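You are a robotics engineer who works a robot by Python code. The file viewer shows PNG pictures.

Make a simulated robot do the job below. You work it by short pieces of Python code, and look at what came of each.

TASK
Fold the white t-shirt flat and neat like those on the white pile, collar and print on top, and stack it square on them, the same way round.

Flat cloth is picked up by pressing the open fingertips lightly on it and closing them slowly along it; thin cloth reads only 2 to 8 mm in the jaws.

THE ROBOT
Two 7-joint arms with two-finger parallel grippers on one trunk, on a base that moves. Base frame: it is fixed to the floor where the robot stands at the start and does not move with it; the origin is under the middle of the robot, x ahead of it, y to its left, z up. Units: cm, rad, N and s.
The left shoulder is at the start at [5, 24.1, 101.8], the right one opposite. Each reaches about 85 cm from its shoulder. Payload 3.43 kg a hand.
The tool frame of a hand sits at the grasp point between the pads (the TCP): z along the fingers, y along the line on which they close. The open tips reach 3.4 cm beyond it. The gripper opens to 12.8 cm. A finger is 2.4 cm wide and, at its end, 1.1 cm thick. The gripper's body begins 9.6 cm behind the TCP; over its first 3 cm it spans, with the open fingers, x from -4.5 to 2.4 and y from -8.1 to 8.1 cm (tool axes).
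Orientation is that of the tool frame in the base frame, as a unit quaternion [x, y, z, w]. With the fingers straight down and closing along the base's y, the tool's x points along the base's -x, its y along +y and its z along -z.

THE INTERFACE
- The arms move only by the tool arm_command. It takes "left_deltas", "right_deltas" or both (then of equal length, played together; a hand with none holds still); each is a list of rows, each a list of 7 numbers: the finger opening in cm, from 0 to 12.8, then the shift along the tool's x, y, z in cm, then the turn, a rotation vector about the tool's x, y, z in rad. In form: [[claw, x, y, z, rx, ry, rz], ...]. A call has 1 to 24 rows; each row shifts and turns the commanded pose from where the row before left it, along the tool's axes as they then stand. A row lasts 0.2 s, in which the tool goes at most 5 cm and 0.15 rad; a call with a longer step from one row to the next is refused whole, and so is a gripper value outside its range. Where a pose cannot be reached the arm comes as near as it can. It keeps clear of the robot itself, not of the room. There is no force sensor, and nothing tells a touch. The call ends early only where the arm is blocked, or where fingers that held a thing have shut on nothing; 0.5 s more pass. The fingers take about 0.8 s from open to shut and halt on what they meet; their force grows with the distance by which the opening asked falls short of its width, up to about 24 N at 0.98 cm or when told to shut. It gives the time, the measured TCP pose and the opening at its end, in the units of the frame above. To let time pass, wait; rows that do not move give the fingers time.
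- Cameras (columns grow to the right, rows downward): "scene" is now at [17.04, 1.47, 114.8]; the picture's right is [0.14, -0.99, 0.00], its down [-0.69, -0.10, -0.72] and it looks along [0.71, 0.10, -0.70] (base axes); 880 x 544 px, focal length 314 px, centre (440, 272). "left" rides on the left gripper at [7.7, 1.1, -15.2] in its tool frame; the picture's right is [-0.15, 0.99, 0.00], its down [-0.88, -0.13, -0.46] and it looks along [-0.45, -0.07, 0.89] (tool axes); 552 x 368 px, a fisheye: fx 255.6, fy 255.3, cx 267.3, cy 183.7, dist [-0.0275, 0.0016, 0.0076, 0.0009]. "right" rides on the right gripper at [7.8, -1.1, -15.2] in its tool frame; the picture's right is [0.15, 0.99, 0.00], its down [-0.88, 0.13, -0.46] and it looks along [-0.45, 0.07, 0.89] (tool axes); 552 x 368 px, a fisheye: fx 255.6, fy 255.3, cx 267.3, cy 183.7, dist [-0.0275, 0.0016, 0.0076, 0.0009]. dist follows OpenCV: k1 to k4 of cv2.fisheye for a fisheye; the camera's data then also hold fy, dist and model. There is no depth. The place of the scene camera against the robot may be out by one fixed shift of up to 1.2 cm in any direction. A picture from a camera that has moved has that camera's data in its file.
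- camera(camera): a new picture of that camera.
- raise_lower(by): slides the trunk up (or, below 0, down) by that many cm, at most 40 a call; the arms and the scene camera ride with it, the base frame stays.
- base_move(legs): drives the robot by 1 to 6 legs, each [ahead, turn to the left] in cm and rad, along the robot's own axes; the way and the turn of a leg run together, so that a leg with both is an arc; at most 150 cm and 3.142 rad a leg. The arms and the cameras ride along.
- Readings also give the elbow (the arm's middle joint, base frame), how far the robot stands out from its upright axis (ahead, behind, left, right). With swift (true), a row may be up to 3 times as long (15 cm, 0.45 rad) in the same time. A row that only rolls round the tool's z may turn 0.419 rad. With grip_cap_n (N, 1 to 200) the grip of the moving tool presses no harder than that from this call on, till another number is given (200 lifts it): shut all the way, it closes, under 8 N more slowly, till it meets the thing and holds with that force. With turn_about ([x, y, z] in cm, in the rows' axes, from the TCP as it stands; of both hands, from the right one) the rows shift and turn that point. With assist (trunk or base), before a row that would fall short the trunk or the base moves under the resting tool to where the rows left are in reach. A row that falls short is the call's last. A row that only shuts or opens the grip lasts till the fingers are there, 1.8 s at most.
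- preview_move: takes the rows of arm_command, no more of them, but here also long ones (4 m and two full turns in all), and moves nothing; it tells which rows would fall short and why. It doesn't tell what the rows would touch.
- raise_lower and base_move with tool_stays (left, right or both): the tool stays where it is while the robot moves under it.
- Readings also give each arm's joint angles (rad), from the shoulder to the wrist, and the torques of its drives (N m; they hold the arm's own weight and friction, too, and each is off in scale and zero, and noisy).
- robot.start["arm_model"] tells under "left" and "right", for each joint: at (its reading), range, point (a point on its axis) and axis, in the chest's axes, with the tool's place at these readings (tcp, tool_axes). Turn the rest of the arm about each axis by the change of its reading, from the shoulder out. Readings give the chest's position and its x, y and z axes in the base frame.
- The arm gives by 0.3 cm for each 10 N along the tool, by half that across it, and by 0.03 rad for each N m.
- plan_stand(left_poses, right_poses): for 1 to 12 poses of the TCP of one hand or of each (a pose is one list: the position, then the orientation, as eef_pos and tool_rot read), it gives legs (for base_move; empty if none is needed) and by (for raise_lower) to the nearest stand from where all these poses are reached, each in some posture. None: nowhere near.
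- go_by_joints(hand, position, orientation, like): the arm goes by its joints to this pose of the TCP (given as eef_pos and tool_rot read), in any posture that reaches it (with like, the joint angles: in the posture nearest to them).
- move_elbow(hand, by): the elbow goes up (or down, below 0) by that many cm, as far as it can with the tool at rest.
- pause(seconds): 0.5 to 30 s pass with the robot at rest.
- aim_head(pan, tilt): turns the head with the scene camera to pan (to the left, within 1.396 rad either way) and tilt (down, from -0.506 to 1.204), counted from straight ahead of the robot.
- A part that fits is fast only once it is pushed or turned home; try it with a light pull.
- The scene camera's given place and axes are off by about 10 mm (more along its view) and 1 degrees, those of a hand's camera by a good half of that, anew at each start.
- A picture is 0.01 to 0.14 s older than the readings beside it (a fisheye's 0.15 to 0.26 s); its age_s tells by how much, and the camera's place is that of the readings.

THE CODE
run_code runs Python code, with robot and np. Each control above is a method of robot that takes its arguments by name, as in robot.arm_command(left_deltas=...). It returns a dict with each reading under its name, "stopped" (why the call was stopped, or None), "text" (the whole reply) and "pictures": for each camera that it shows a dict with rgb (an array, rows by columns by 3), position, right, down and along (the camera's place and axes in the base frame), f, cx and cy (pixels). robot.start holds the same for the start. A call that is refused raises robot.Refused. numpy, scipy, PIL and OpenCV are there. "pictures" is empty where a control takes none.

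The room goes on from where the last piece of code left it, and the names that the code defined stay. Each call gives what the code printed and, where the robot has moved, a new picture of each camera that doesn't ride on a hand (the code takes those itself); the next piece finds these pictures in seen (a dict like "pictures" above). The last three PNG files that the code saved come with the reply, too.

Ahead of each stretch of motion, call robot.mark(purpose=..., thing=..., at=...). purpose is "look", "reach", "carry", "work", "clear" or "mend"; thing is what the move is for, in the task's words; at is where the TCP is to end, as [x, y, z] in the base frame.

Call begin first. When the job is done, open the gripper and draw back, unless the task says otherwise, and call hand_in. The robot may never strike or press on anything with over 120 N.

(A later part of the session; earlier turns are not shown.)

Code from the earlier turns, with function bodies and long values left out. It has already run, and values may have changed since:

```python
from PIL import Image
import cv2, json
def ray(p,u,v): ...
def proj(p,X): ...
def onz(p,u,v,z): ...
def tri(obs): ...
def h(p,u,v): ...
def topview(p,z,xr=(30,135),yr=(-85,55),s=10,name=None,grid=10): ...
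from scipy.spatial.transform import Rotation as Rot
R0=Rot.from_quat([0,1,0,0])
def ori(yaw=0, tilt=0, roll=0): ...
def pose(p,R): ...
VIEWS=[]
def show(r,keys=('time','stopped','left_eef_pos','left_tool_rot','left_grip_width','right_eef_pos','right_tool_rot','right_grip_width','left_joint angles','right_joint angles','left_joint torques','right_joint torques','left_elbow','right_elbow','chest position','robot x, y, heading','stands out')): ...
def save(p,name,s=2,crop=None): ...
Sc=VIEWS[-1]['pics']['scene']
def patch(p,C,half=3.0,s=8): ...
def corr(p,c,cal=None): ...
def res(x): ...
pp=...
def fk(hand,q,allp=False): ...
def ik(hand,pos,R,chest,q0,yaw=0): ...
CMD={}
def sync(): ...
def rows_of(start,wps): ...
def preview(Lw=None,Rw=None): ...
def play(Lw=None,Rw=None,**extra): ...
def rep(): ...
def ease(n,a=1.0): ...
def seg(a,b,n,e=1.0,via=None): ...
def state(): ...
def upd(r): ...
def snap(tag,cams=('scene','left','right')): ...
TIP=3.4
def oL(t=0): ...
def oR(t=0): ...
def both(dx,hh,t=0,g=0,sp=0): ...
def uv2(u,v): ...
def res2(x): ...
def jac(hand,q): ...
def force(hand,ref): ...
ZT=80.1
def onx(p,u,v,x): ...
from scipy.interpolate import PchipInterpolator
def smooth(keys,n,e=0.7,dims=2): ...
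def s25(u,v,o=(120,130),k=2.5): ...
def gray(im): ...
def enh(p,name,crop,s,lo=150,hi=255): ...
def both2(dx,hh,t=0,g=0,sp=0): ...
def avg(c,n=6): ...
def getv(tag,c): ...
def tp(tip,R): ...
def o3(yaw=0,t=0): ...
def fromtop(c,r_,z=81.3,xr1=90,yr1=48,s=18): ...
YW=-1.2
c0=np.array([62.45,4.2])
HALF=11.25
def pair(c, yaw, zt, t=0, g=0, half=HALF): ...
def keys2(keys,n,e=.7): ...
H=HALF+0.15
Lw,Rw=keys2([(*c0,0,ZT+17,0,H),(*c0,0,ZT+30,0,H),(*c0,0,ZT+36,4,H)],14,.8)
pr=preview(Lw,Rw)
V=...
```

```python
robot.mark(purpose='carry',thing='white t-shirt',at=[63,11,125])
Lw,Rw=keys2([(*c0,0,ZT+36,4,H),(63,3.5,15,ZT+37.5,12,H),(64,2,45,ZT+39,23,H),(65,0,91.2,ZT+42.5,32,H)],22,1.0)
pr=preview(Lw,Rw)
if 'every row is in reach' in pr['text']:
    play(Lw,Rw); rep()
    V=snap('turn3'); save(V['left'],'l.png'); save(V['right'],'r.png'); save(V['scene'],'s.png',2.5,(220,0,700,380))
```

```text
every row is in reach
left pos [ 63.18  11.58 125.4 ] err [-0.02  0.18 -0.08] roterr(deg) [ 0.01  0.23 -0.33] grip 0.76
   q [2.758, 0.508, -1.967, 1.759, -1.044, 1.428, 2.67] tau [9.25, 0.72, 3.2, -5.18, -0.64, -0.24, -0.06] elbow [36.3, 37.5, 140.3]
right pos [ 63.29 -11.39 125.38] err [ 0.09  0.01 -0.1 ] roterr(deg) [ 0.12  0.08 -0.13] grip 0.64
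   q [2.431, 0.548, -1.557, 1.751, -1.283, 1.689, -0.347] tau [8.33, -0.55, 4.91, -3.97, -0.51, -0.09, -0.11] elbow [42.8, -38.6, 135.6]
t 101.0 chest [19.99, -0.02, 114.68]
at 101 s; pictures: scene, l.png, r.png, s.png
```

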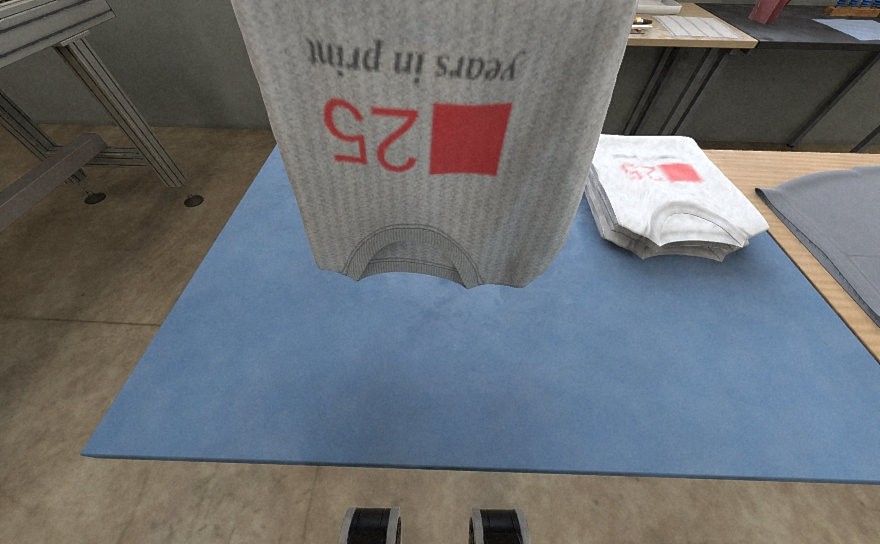

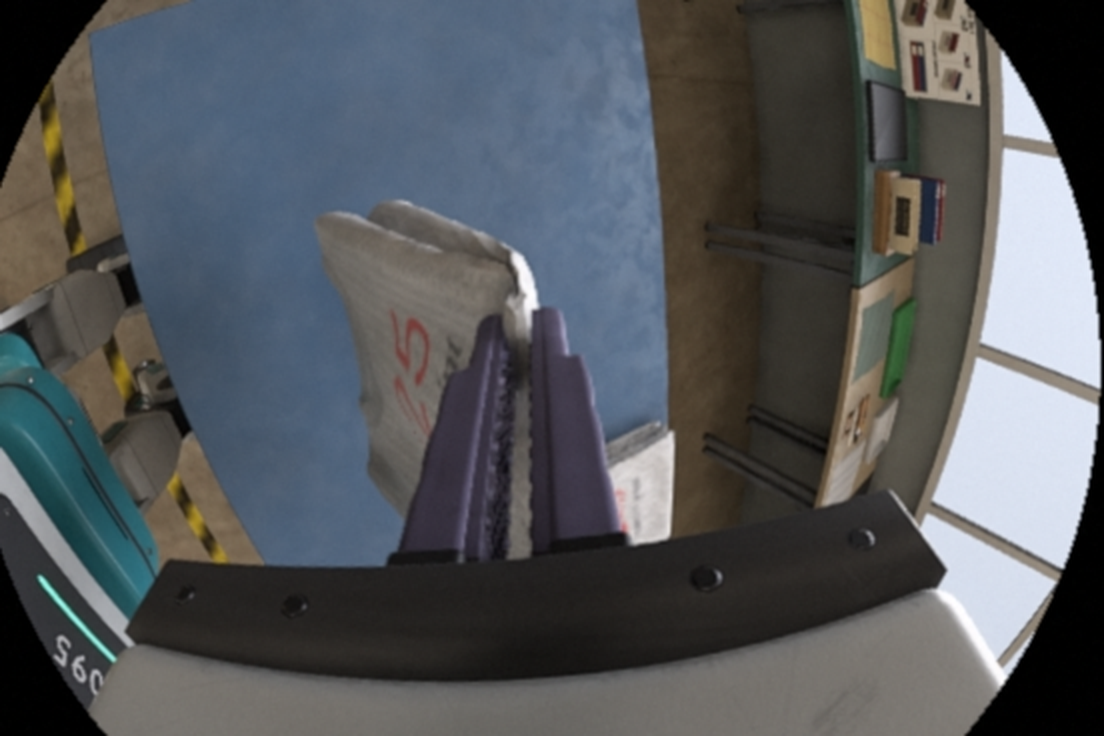

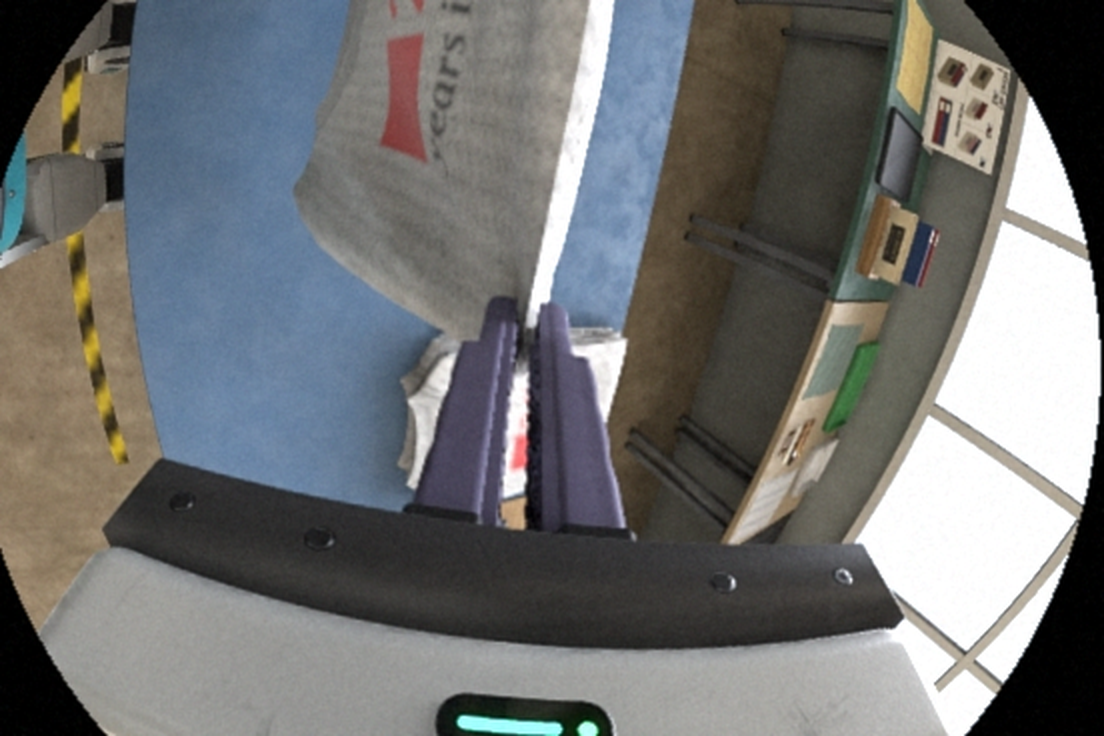

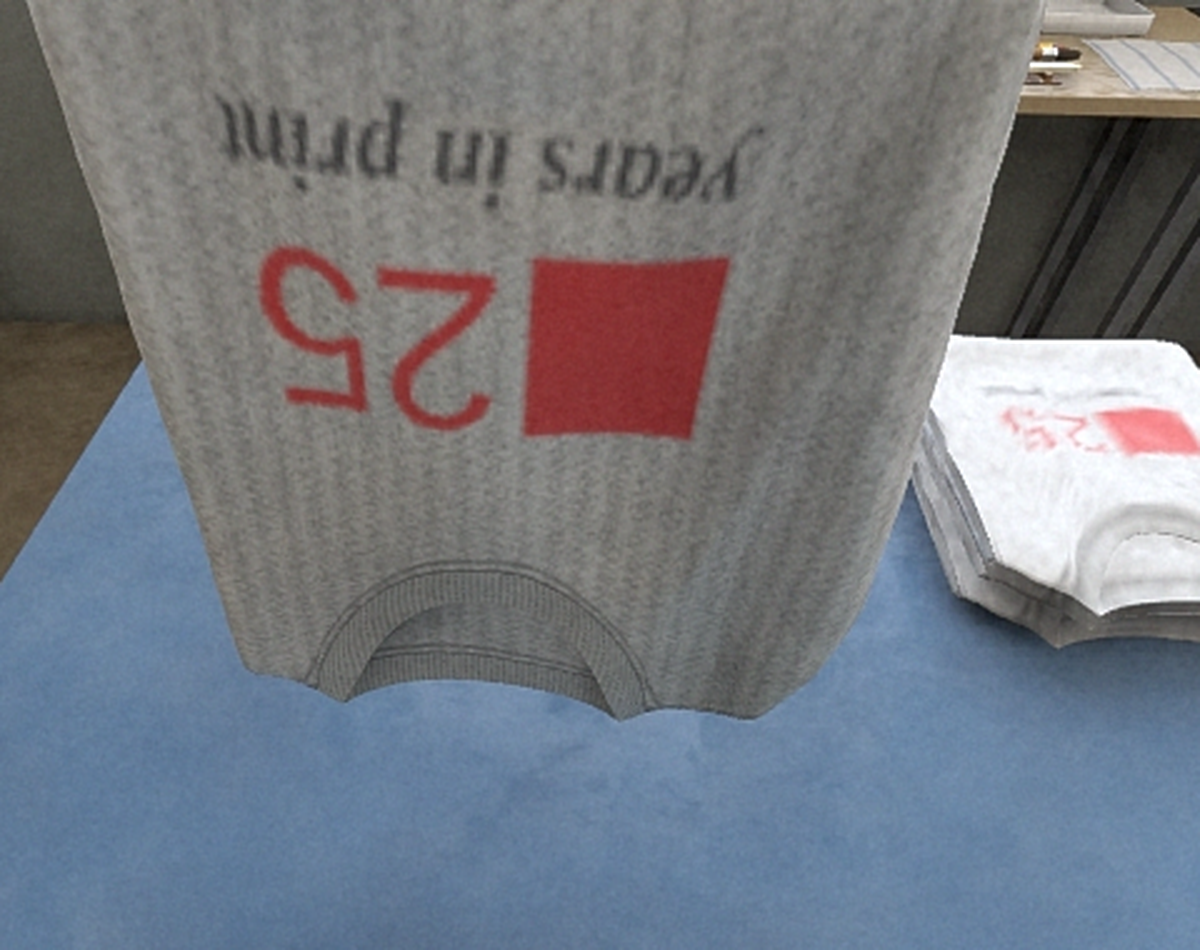

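```python
S0=corr(VIEWS[0]['pics']['scene'],'scene'); S1=corr(Sc,'scene'); Lb=getv('lift3b','left'); Rb=getv('lift2b','right'); Rc=getv('lift1b','right')
ex={'colL':[h(Lb,869,166),h(Rb,768,388)],'colR':[h(Lb,945,167),h(Rb,725,502)],'NL':[h(Lb,834,140),h(Rb,829,343)],'NR':[h(Lb,977,146)],'sq':[h(Lb,948,42),h(Rb,843,517),h(Rc,638,515)]}
for n,(a,b) in pp.items():
    print(n,tri([(S0,600+a[0]/6-.5,100+a[1]/6-.5),(S1,550+b[0]/6-.5,115+b[1]/6-.5)]+ex.get(n,[])))
print('FL',tri([(S1,550+175/6-.5,115+122/6-.5),h(Rb,998,381),h(Rc,859,354)]))
topview(getv('lift3b','right'),0,name='r.png',xr=(-120,80),yr=(-220,100),s=4,grid=20);
topview(getv('lift2b','right'),0,name='r2.png',xr=(-120,80),yr=(-220,100),s=4,grid=20);
topview(S1,86.2,name='top.png',xr=(65,120),yr=(-72,-22),s=16,grid=5);
```

```text
colL (array([ 74.64, -39.68,  84.2 ]), [0.06, 0.09, 0.15, 0.28])
colR (array([ 74.77, -54.39,  84.32]), [0.11, 0.1, 0.3, 0.14])
NL (array([ 78.22, -32.75,  86.01]), [0.26, 0.32, 0.21, 0.37])
NR (array([ 78.09, -60.33,  85.8 ]), [0.16, 0.16, 0.3])
FR (array([107.64, -59.75,  86.36]), [0.11, 0.11])
sq (array([ 91.98, -55.21,  85.68]), [0.07, 0.27, 0.13, 0.32, 0.05])
botL (array([ 74.36, -38.26,  80.79]), [0.01, 0.01])
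botR (array([ 74.2 , -53.06,  80.56]), [0.08, 0.08])
botNL (array([ 79.45, -32.08,  81.18]), [0.07, 0.07])
FL (array([110.03, -33.83,  85.47]), [0.23, 0.2, 0.12])
at 101 s; pictures: r.png, r2.png, top.png
```

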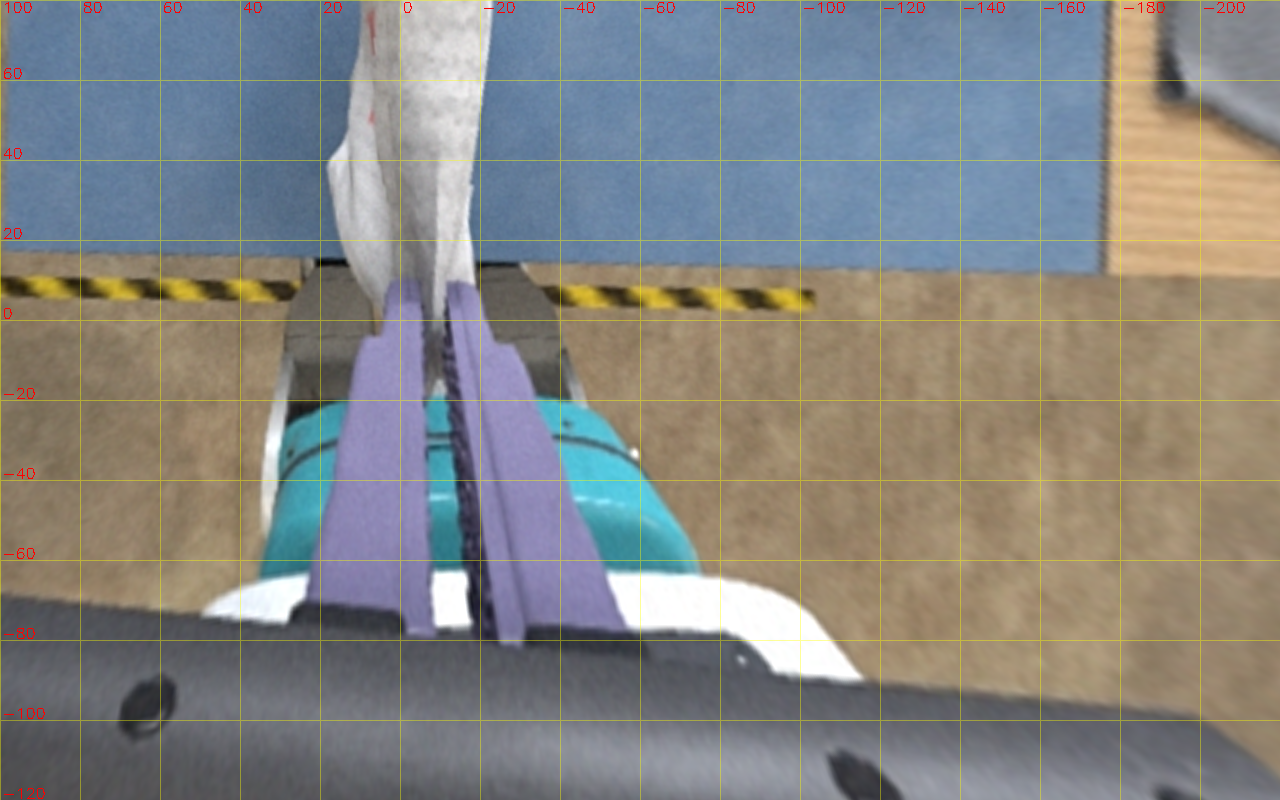

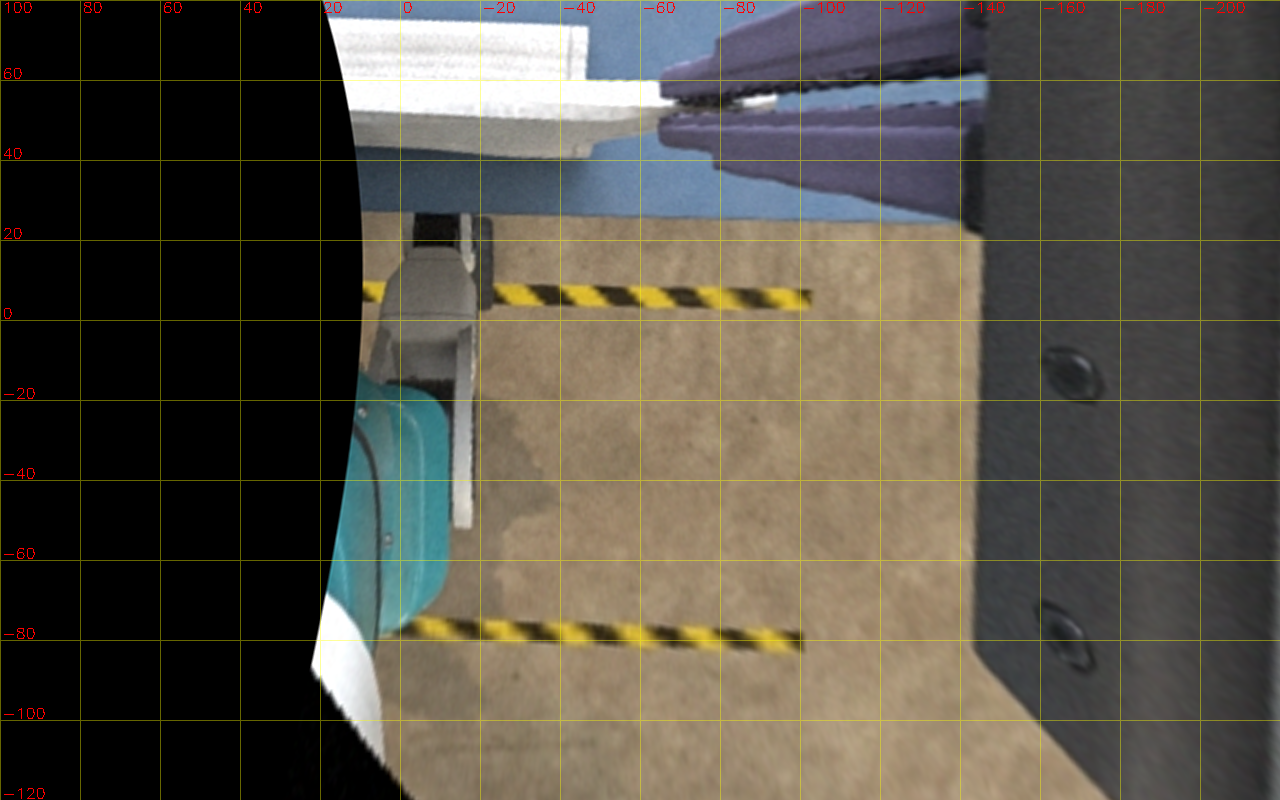

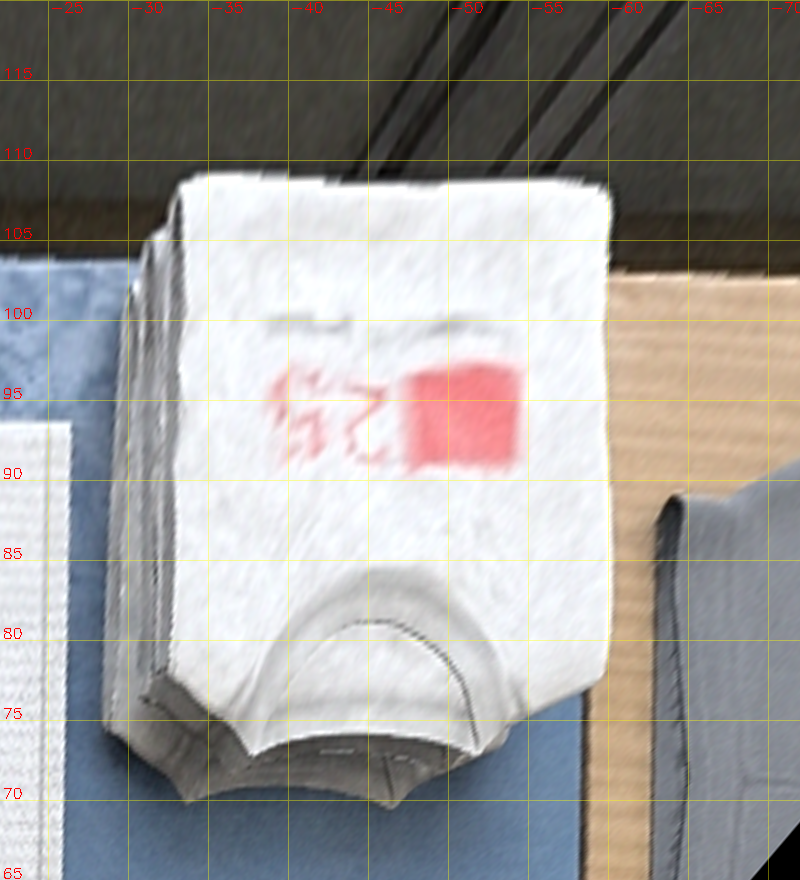

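```python
def simlegs(legs,p=(20,0,0)):
    x,y,th=p
    for d,a in legs:
        if abs(a)<1e-6: x+=d*np.cos(th);y+=d*np.sin(th)
        else:
            R_=d/a; x+=R_*(np.sin(th+a)-np.sin(th)); y-=R_*(np.cos(th+a)-np.cos(th)); th+=a
        print(round(x,1),round(y,1),round(th,3))
    return x,y,th
legs=[[-13,-0.55],[8,-0.95],[33.9,0],[13,1.5]]
x,y,th=simlegs(legs); legs[2][0]+=(y+46.5)/np.sin(1.5); simlegs(legs)
robot.mark(purpose='carry',thing='white t-shirt',at=[71,-35,125])
r=upd(robot.base_move(legs=[[float(a),float(b)] for a,b in legs])); show(r)
V=snap('arrive'); save(V['left'],'l.png'); save(V['right'],'r.png')
```

```text
7.6 3.5 -0.55
11.6 -3.1 -1.5
14.0 -36.9 -1.5
22.7 -45.0 0.0
7.6 3.5 -0.55
11.6 -3.1 -1.5
14.2 -38.4 -1.5
22.8 -46.5 0.0
time 111.6
stopped None
left_eef_pos [65.95, -34.03, 125.38]
left_tool_rot [0.67, 0.689, 0.196, 0.192]
left_grip_width 0.76
right_eef_pos [66.59, -56.99, 125.36]
right_tool_rot [0.672, 0.687, 0.197, 0.191]
right_grip_width 0.64
left_joint angles [2.756, 0.504, -1.967, 1.758, -1.045, 1.428, 2.683]
right_joint angles [2.443, 0.55, -1.573, 1.751, -1.274, 1.679, -0.354]
left_joint torques [9.19, 0.08, 3.12, -5.14, -0.64, -0.14, -0.05]
right_joint torques [7.72, -0.58, 4.75, -4.03, -0.46, -0.11, -0.17]
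left_elbow [38.4, -8.8, 140.4]
right_elbow [46.5, -84.7, 135.7]
chest position [23.02, -46.6, 114.66]
robot x, y, heading [22.77, -46.1, 0.016]
stands out [46.0, 28.0, 44.0, 44.0]
at 112 s; pictures: scene, l.png, r.png
```

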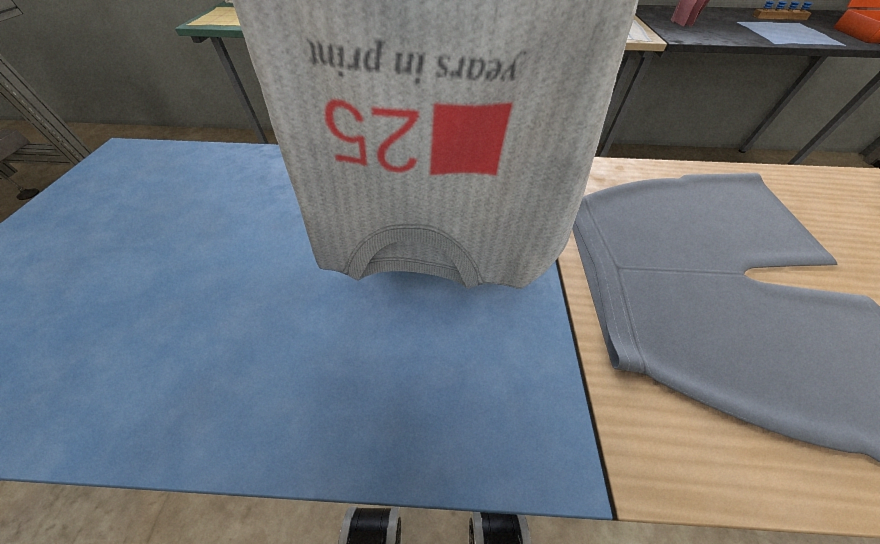

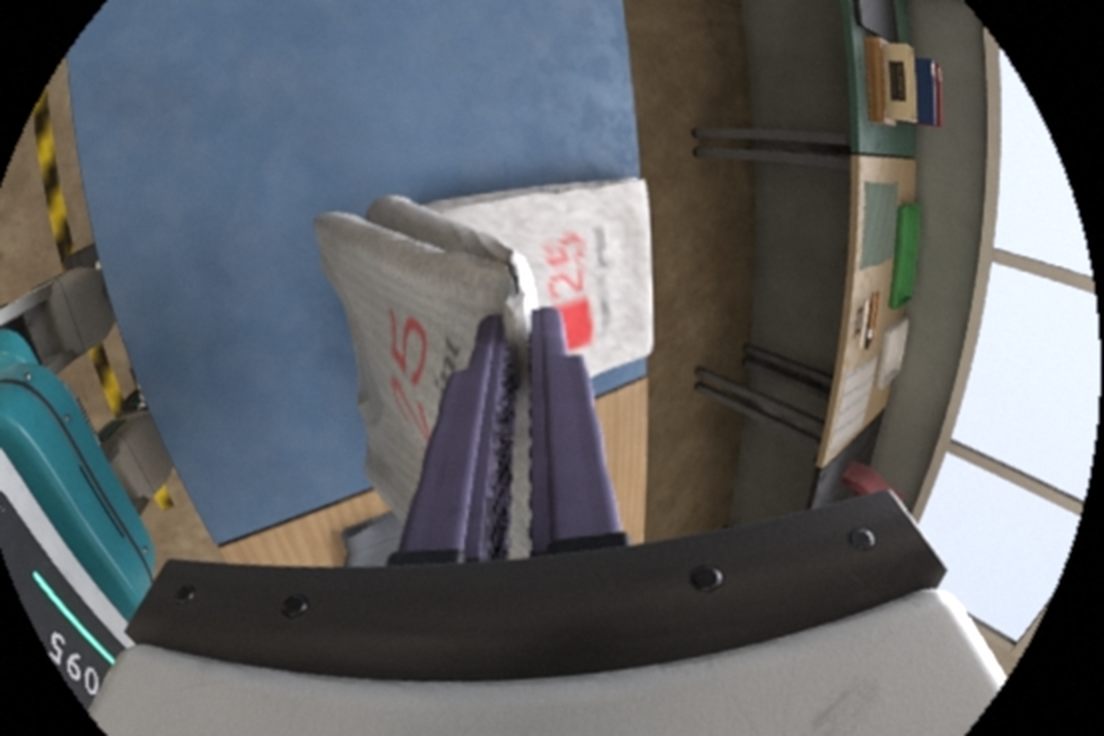

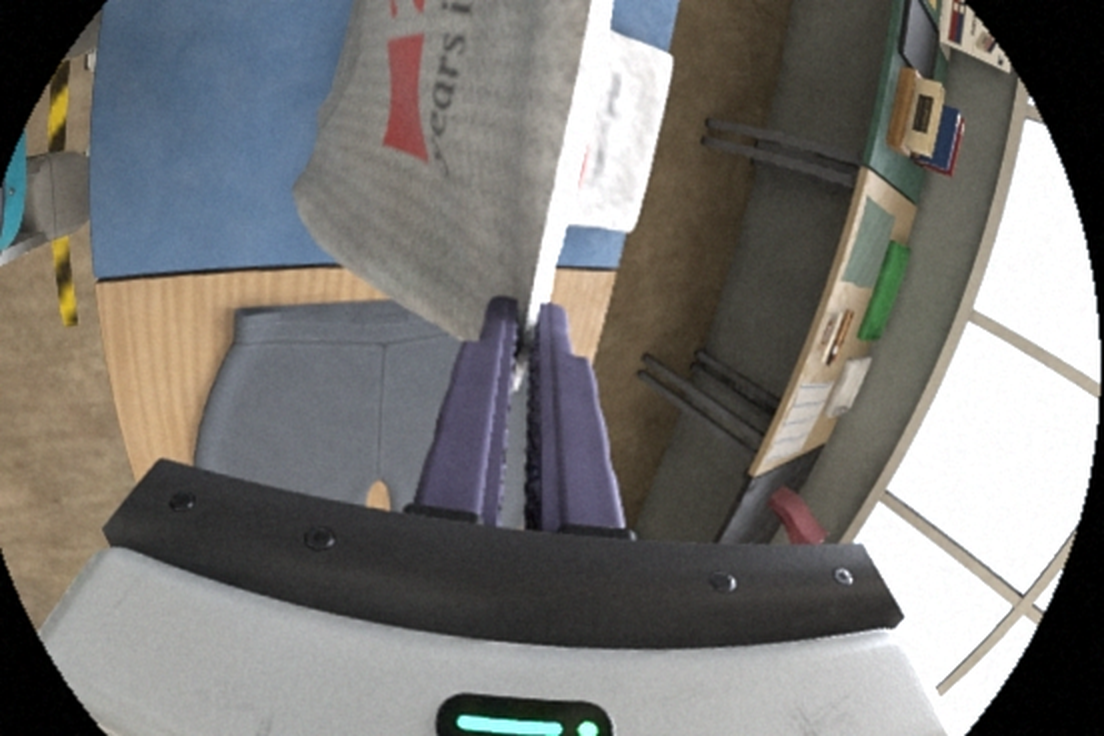

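```python
r=upd(robot.base_move(legs=[[5.0,-0.035]])); show(r); sync()
V=snap('arrive2'); Sv=avg('scene',3); Lv=avg('left',4); Rv=avg('right',4)
save(Lv,'l.png',5,(140,70,350,280)); save(Rv,'r.png',5,(130,0,350,190)); save(Sv,'s.png',4,(280,80,620,320))
```

```text
time 113.7
stopped None
left_eef_pos [71.26, -35.49, 125.33]
left_tool_rot [0.682, 0.678, 0.193, 0.196]
left_grip_width 0.76
right_eef_pos [71.11, -58.46, 125.33]
right_tool_rot [0.684, 0.676, 0.194, 0.195]
right_grip_width 0.64
left_joint angles [2.756, 0.503, -1.967, 1.758, -1.045, 1.428, 2.683]
right_joint angles [2.443, 0.55, -1.573, 1.751, -1.274, 1.679, -0.354]
left_joint torques [8.89, 0.66, 3.01, -5.48, -0.59, -0.21, -0.08]
right_joint torques [7.75, -0.97, 4.91, -4.5, -0.48, -0.09, -0.21]
left_elbow [44.6, -9.3, 140.4]
right_elbow [50.0, -85.5, 135.7]
chest position [27.91, -46.55, 114.65]
robot x, y, heading [27.59, -46.4, -0.014]
stands out [46.0, 28.0, 44.0, 44.0]
at 117 s; pictures: scene, l.png, r.png, s.png
```

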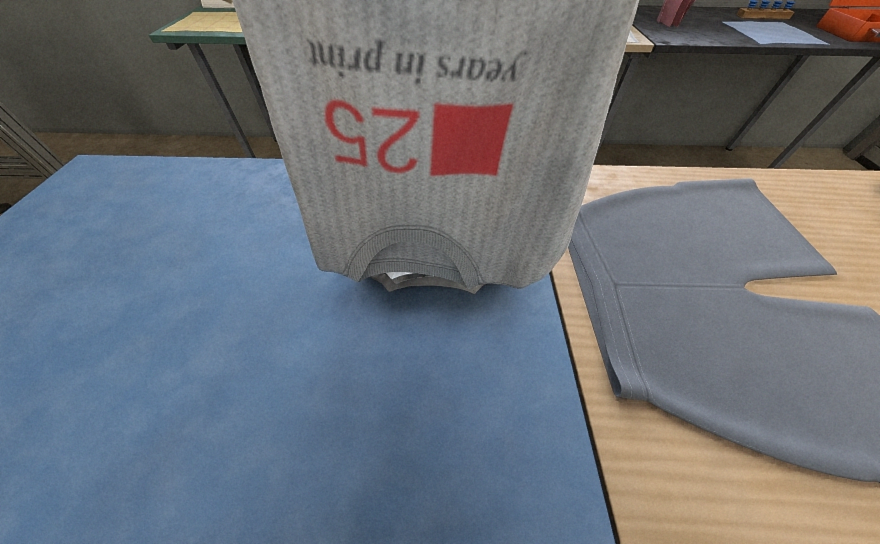

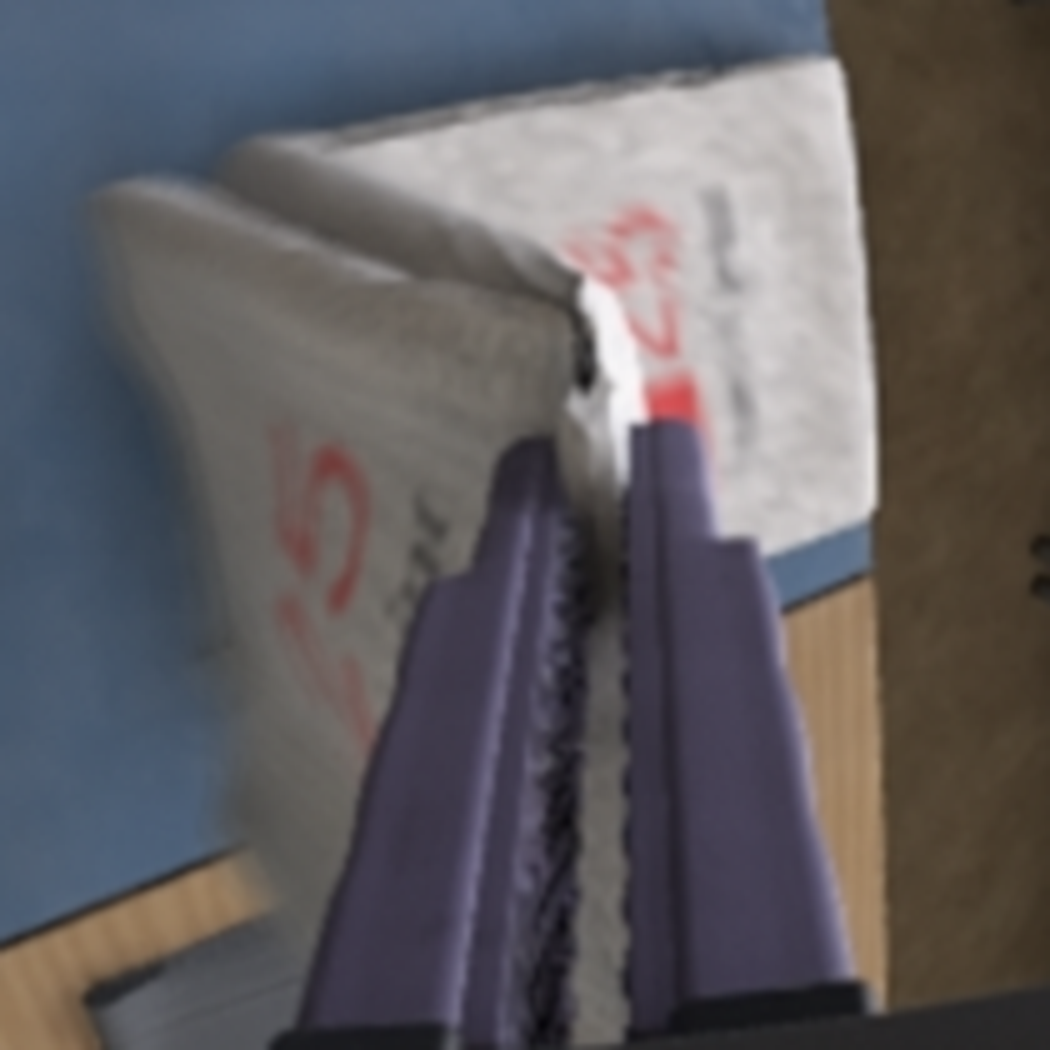

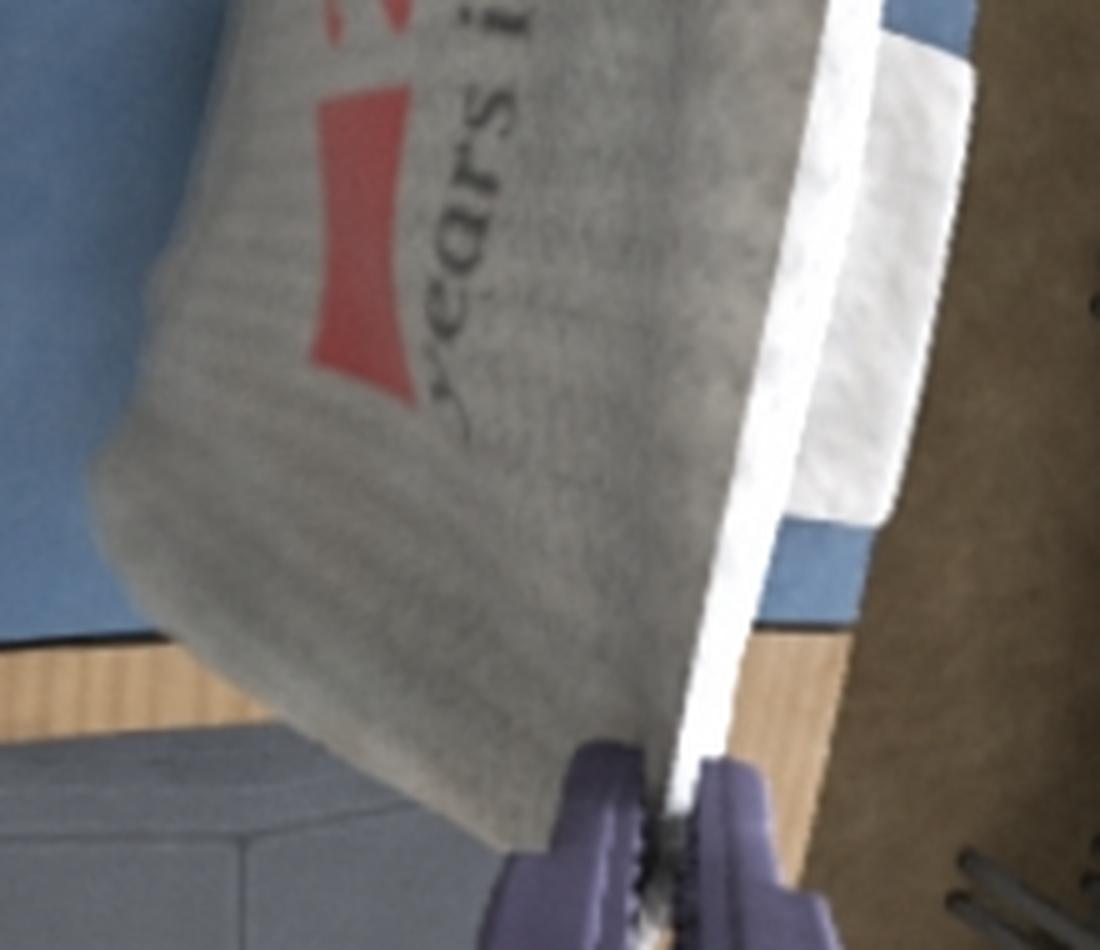

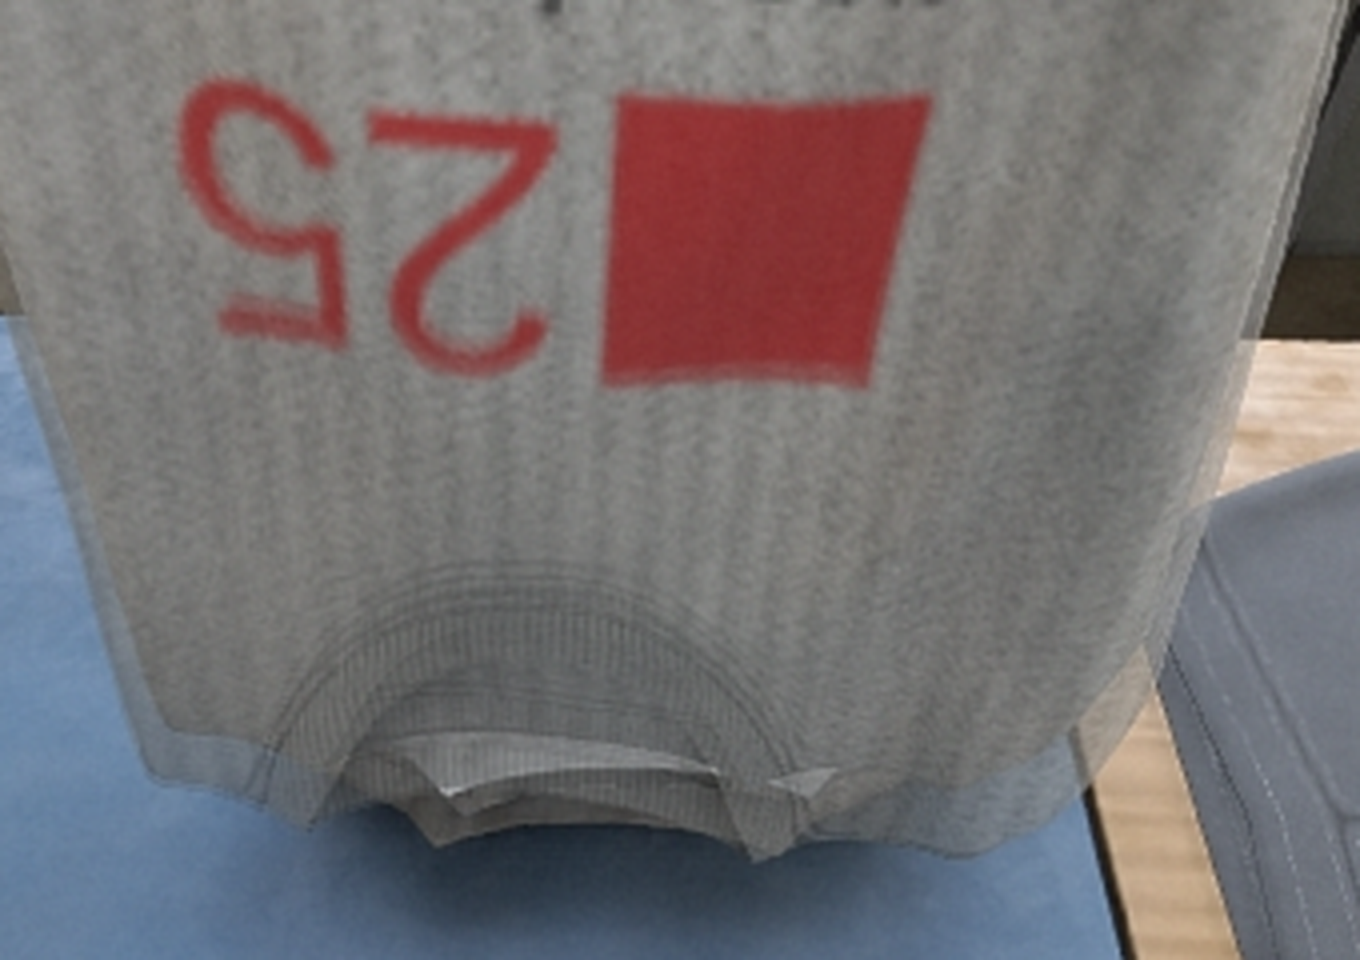

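```python
print('pile FL',tri([(Lv,140+836/5-.4,70+60/5-.4),(Rv,130+974/5-.4,68/5-.4)]),onz(Lv,140+836/5-.4,70+60/5-.4,85.5),onz(Rv,130+974/5-.4,68/5-.4,85.5))
print('pile FR',tri([(Lv,140+876/5-.4,70+510/5-.4),(Rv,130+885/5-.4,522/5-.4)]),onz(Lv,140+876/5-.4,70+510/5-.4,85.5),onz(Rv,130+885/5-.4,522/5-.4,85.5))
print('top colL',onz(Sv,280+447/4-.4,80+795/4-.4,84.25),'bot colL',onz(Sv,280+437/4-.4,80+847/4-.4,80.7))
print('left edge',onz(Lv,140+340/5,70+150/5,85.8),'right edge',onz(Rv,130+785/5,516/5,85.8))
a=robot.camera(camera='scene')['pictures']['scene']; b=robot.camera(camera='scene')['pictures']['scene']
print('diff',np.abs(cv2.GaussianBlur(gray(a['rgb']),(0,0),2)-cv2.GaussianBlur(gray(b['rgb']),(0,0),2))[200:300,300:560].max())
Sv=corr(b,'scene'); Lv=avg('left',1); Rv=avg('right',1)
save(Lv,'l.png',5,(140,70,350,280)); save(Rv,'r.png',5,(130,0,350,190)); save(Sv,'s.png',4,(280,80,620,320))
```

```text
pile FL (array([110.12, -34.1 ,  85.45]), [0.02, 0.02]) [110.05 -34.09  85.5 ] [110.09 -34.12  85.5 ]
pile FR (array([109.03, -60.47,  86.22]), [0.07, 0.07]) [109.73 -60.95  85.5 ] [109.58 -60.59  85.5 ]
top colL [ 74.61 -39.58  84.25] bot colL [ 74.46 -38.77  80.7 ]
left edge [ 82.1  -33.35  85.8 ] right edge [102.62 -60.7   85.8 ]
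diff 3.1085052
at 117 s; pictures: l.png, r.png, s.png
```

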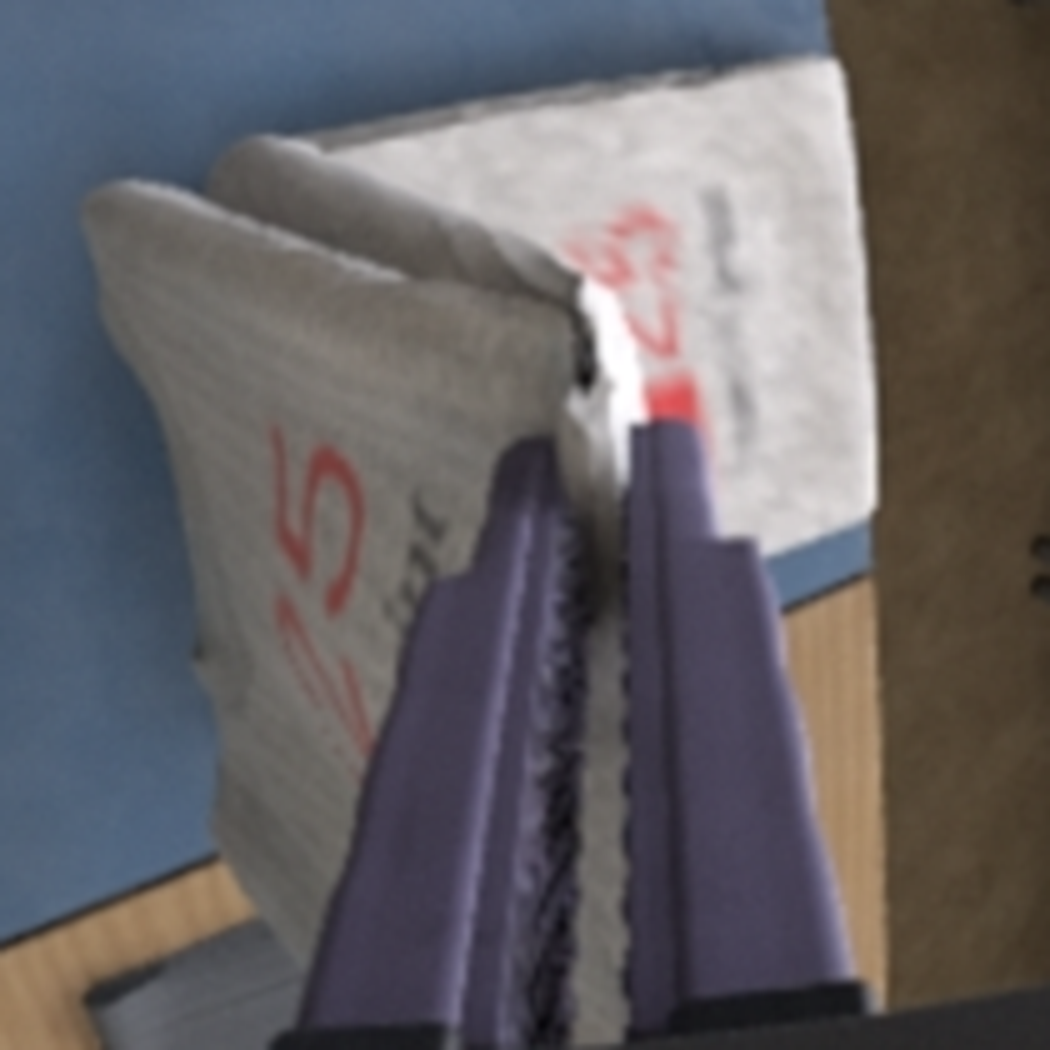

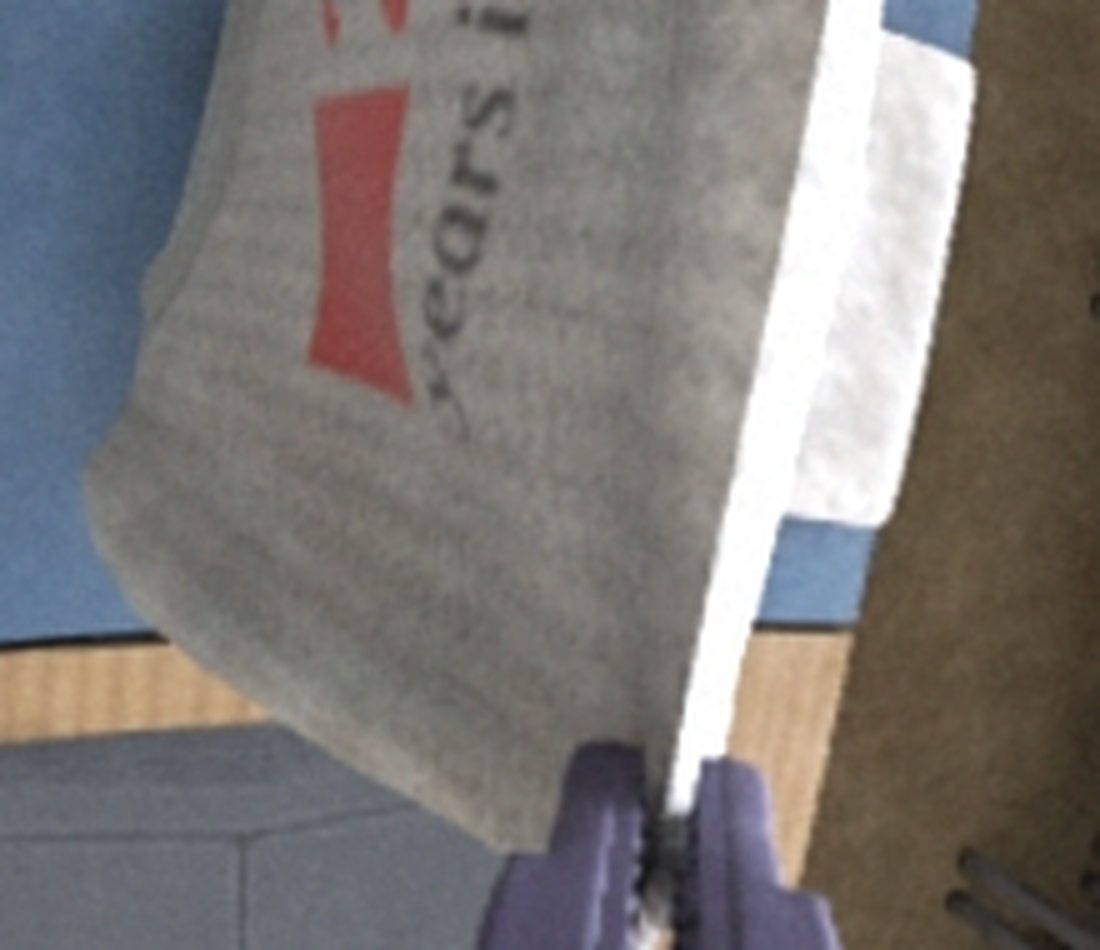

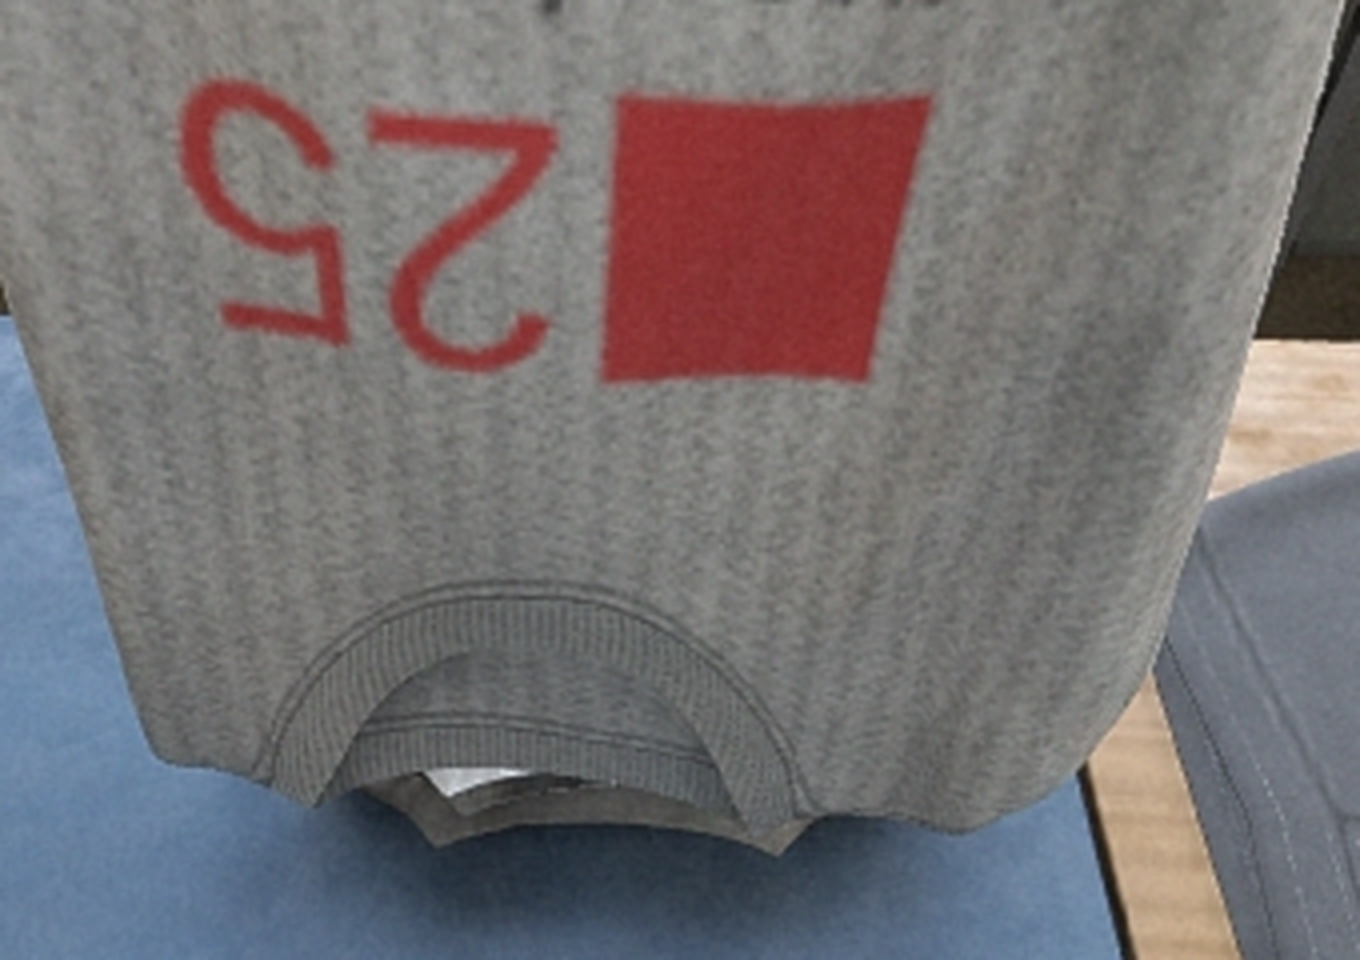

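```python
def S4(u,v): return (Sv,280+u/4-.4,80+v/4-.4)
def L5(u,v): return (Lv,140+u/5-.4,70+v/5-.4)
def R5(u,v): return (Rv,130+u/5-.4,v/5-.4)
print('sq top R',tri([S4(932,95),R5(414,407)]),'sq bot R',tri([S4(868,381),R5(307,362)]))
print('sq top L',tri([S4(617,95),R5(409,86)]),'sq bot L',tri([S4(603,381),R5(314,101)]))
print('5 end',tri([S4(222,315),L5(277,425)]))
print('colR',tri([S4(765,835),R5(145,275)]),tri([S4(765,835),L5(197,655)]))
print('shL',tri([S4(160,760),L5(85,205)]))
print('shR',tri([S4(965,832),R5(87,470)]))
for x in (68,70,72): print(x,'colL',onx(*S4(315,807),x),'right outline',onx(*S4(1145,690),x+2),onx(*S4(1250,340),x+2),'left outline',onx(*S4(130,690),x),onx(*S4(15,320),x))
for z in (90,92): print('hemL',onz(*L5(215,180),z),onz(*L5(255,137),z))
rep()
for hnd in('left','right'): print(CMD[hnd][0]+CMD[hnd][1].apply([0,0,TIP]),CMD[hnd][1].apply([0,0,1]))
```

```text
sq top R (array([ 71.72, -53.27, 113.16]), [0.01, 0.01]) sq bot R (array([ 71.24, -52.89, 106.43]), [0.02, 0.02])
sq top L (array([ 70.59, -46.66, 113.61]), [0.01, 0.01]) sq bot L (array([ 70.49, -46.25, 106.92]), [0.03, 0.03])
5 end (array([ 71.44, -37.18, 108.07]), [0.07, 0.07])
colR (array([ 69.28, -51.25,  89.36]), [0.47, 0.47]) (array([ 69.55, -51.76,  88.75]), [0.04, 0.04])
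shL (array([ 69.88, -31.66,  92.74]), [0.15, 0.15])
shR (array([ 67.32, -57.73,  92.25]), [0.05, 0.05])
68 colL [ 68.   -36.87  92.57] right outline [ 70.   -62.99  96.13] [ 70.   -61.37 108.49] left outline [ 68.   -32.71  98.25] [ 68.   -33.97 110.08]
70 colL [ 70.   -36.02  89.79] right outline [ 72.   -64.24  93.85] [ 72.   -62.49 107.17] left outline [ 70.   -31.52  95.95] [ 70.   -32.88 108.79]
72 colL [ 72.   -35.17  87.01] right outline [ 74.   -65.49  91.56] [ 74.   -63.62 105.85] left outline [ 72.   -30.32  93.66] [ 72.   -31.79 107.49]
hemL [ 75.44 -32.59  90.  ] [ 77.36 -31.38  90.  ]
hemL [ 75.   -32.39  92.  ] [ 76.84 -31.23  92.  ]
left pos [ 71.26 -35.49 125.33] err [0. 0. 0.] roterr(deg) [0. 0. 0.] grip 0.76
   q [2.756, 0.503, -1.967, 1.758, -1.045, 1.428, 2.683] tau [8.89, 0.66, 3.01, -5.48, -0.59, -0.21, -0.08] elbow [44.6, -9.3, 140.4]
right pos [ 71.11 -58.46 125.33] err [0. 0. 0.] roterr(deg) [0. 0. 0.] grip 0.64
   q [2.443, 0.55, -1.573, 1.751, -1.274, 1.679, -0.354] tau [7.75, -0.97, 4.91, -4.5, -0.48, -0.09, -0.21] elbow [50.0, -85.5, 135.7]
t 113.7 chest [27.91, -46.55, 114.65]
[ 73.06 -35.51 122.44] [ 0.53 -0.01 -0.85]
[ 72.91 -58.48 122.44] [ 0.53 -0.   -0.85]
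at 117 s; pictures: none, as the robot has not moved
```

```python
import matplotlib; matplotlib.use('Agg'); import matplotlib.pyplot as plt
so=[(965,832),(1040,800),(1090,750),(1145,690),(1170,620),(1200,520),(1225,420),(1250,340),(1290,180),(1335,10)]
ro=[(145,275),(135,400),(87,470),(95,540),(130,605),(200,665),(280,725),(380,780),(510,850)]
fig,ax=plt.subplots(1,4,figsize=(18,6))
for k,z in enumerate((92,96,102,110)):
    A=np.array([onz(*S4(u,v),z) for u,v in so]); B=np.array([onz(*R5(u,v),z) for u,v in ro])
    ax[k].plot(A[:,1],A[:,0],'r.-'); ax[k].plot(B[:,1],B[:,0],'b.-'); ax[k].set_xlim(-50,-70); ax[k].set_ylim(62,82); ax[k].grid(); ax[k].set_title(str(z)); ax[k].set_aspect('equal')
plt.tight_layout(); plt.savefig('hull.png',dpi=90)
enh(getv('lift3b','scene'),'s.png',(290,110,500,420),3.5,50,220)
enh(Sv,'s2.png',(440,0,680,320),3.5,60,190)
```

```text
Traceback (most recent call last):
  File "code44", line 2, in <module>
    import matplotlib; matplotlib.use('Agg'); import matplotlib.pyplot as plt
    ^^^^^^^^^^^^^^^^^
ModuleNotFoundError: No module named 'matplotlib'
at 117 s; pictures: none, as the robot has not moved
```

```python
so=[(965,832),(1040,800),(1090,750),(1145,690),(1170,620),(1200,520),(1225,420),(1250,340),(1290,180),(1335,10)]
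ro=[(145,275),(135,400),(87,470),(95,540),(130,605),(200,665),(280,725),(380,780),(510,850)]
ims=[]
for z in (92,96,102,110):
    im=np.full((400,400,3),255,np.uint8)
    f=lambda X:(int((-50-X[1])*20),int((82-X[0])*20))
    for g in range(0,401,40): cv2.line(im,(g,0),(g,400),(220,220,220)); cv2.line(im,(0,g),(400,g),(220,220,220)); cv2.putText(im,str(-50-g//20),(g,395),0,.35,(0,0,0)); cv2.putText(im,str(82-g//20),(0,g+10),0,.35,(0,0,0))
    cv2.polylines(im,[np.array([f(onz(*S4(u,v),z)) for u,v in so])],False,(255,0,0),2)
    cv2.polylines(im,[np.array([f(onz(*R5(u,v),z)) for u,v in ro])],False,(0,0,255),2)
    cv2.putText(im,'z=%d'%z,(300,30),0,.7,(0,0,0)); ims.append(im)
Image.fromarray(np.hstack(ims)).save('hull.png')
enh(getv('lift3b','scene'),'s.png',(290,110,500,420),3.5,50,220)
enh(Sv,'s2.png',(440,0,680,320),3.5,60,190)
```

```text
at 117 s; pictures: hull.png, s.png, s2.png
```

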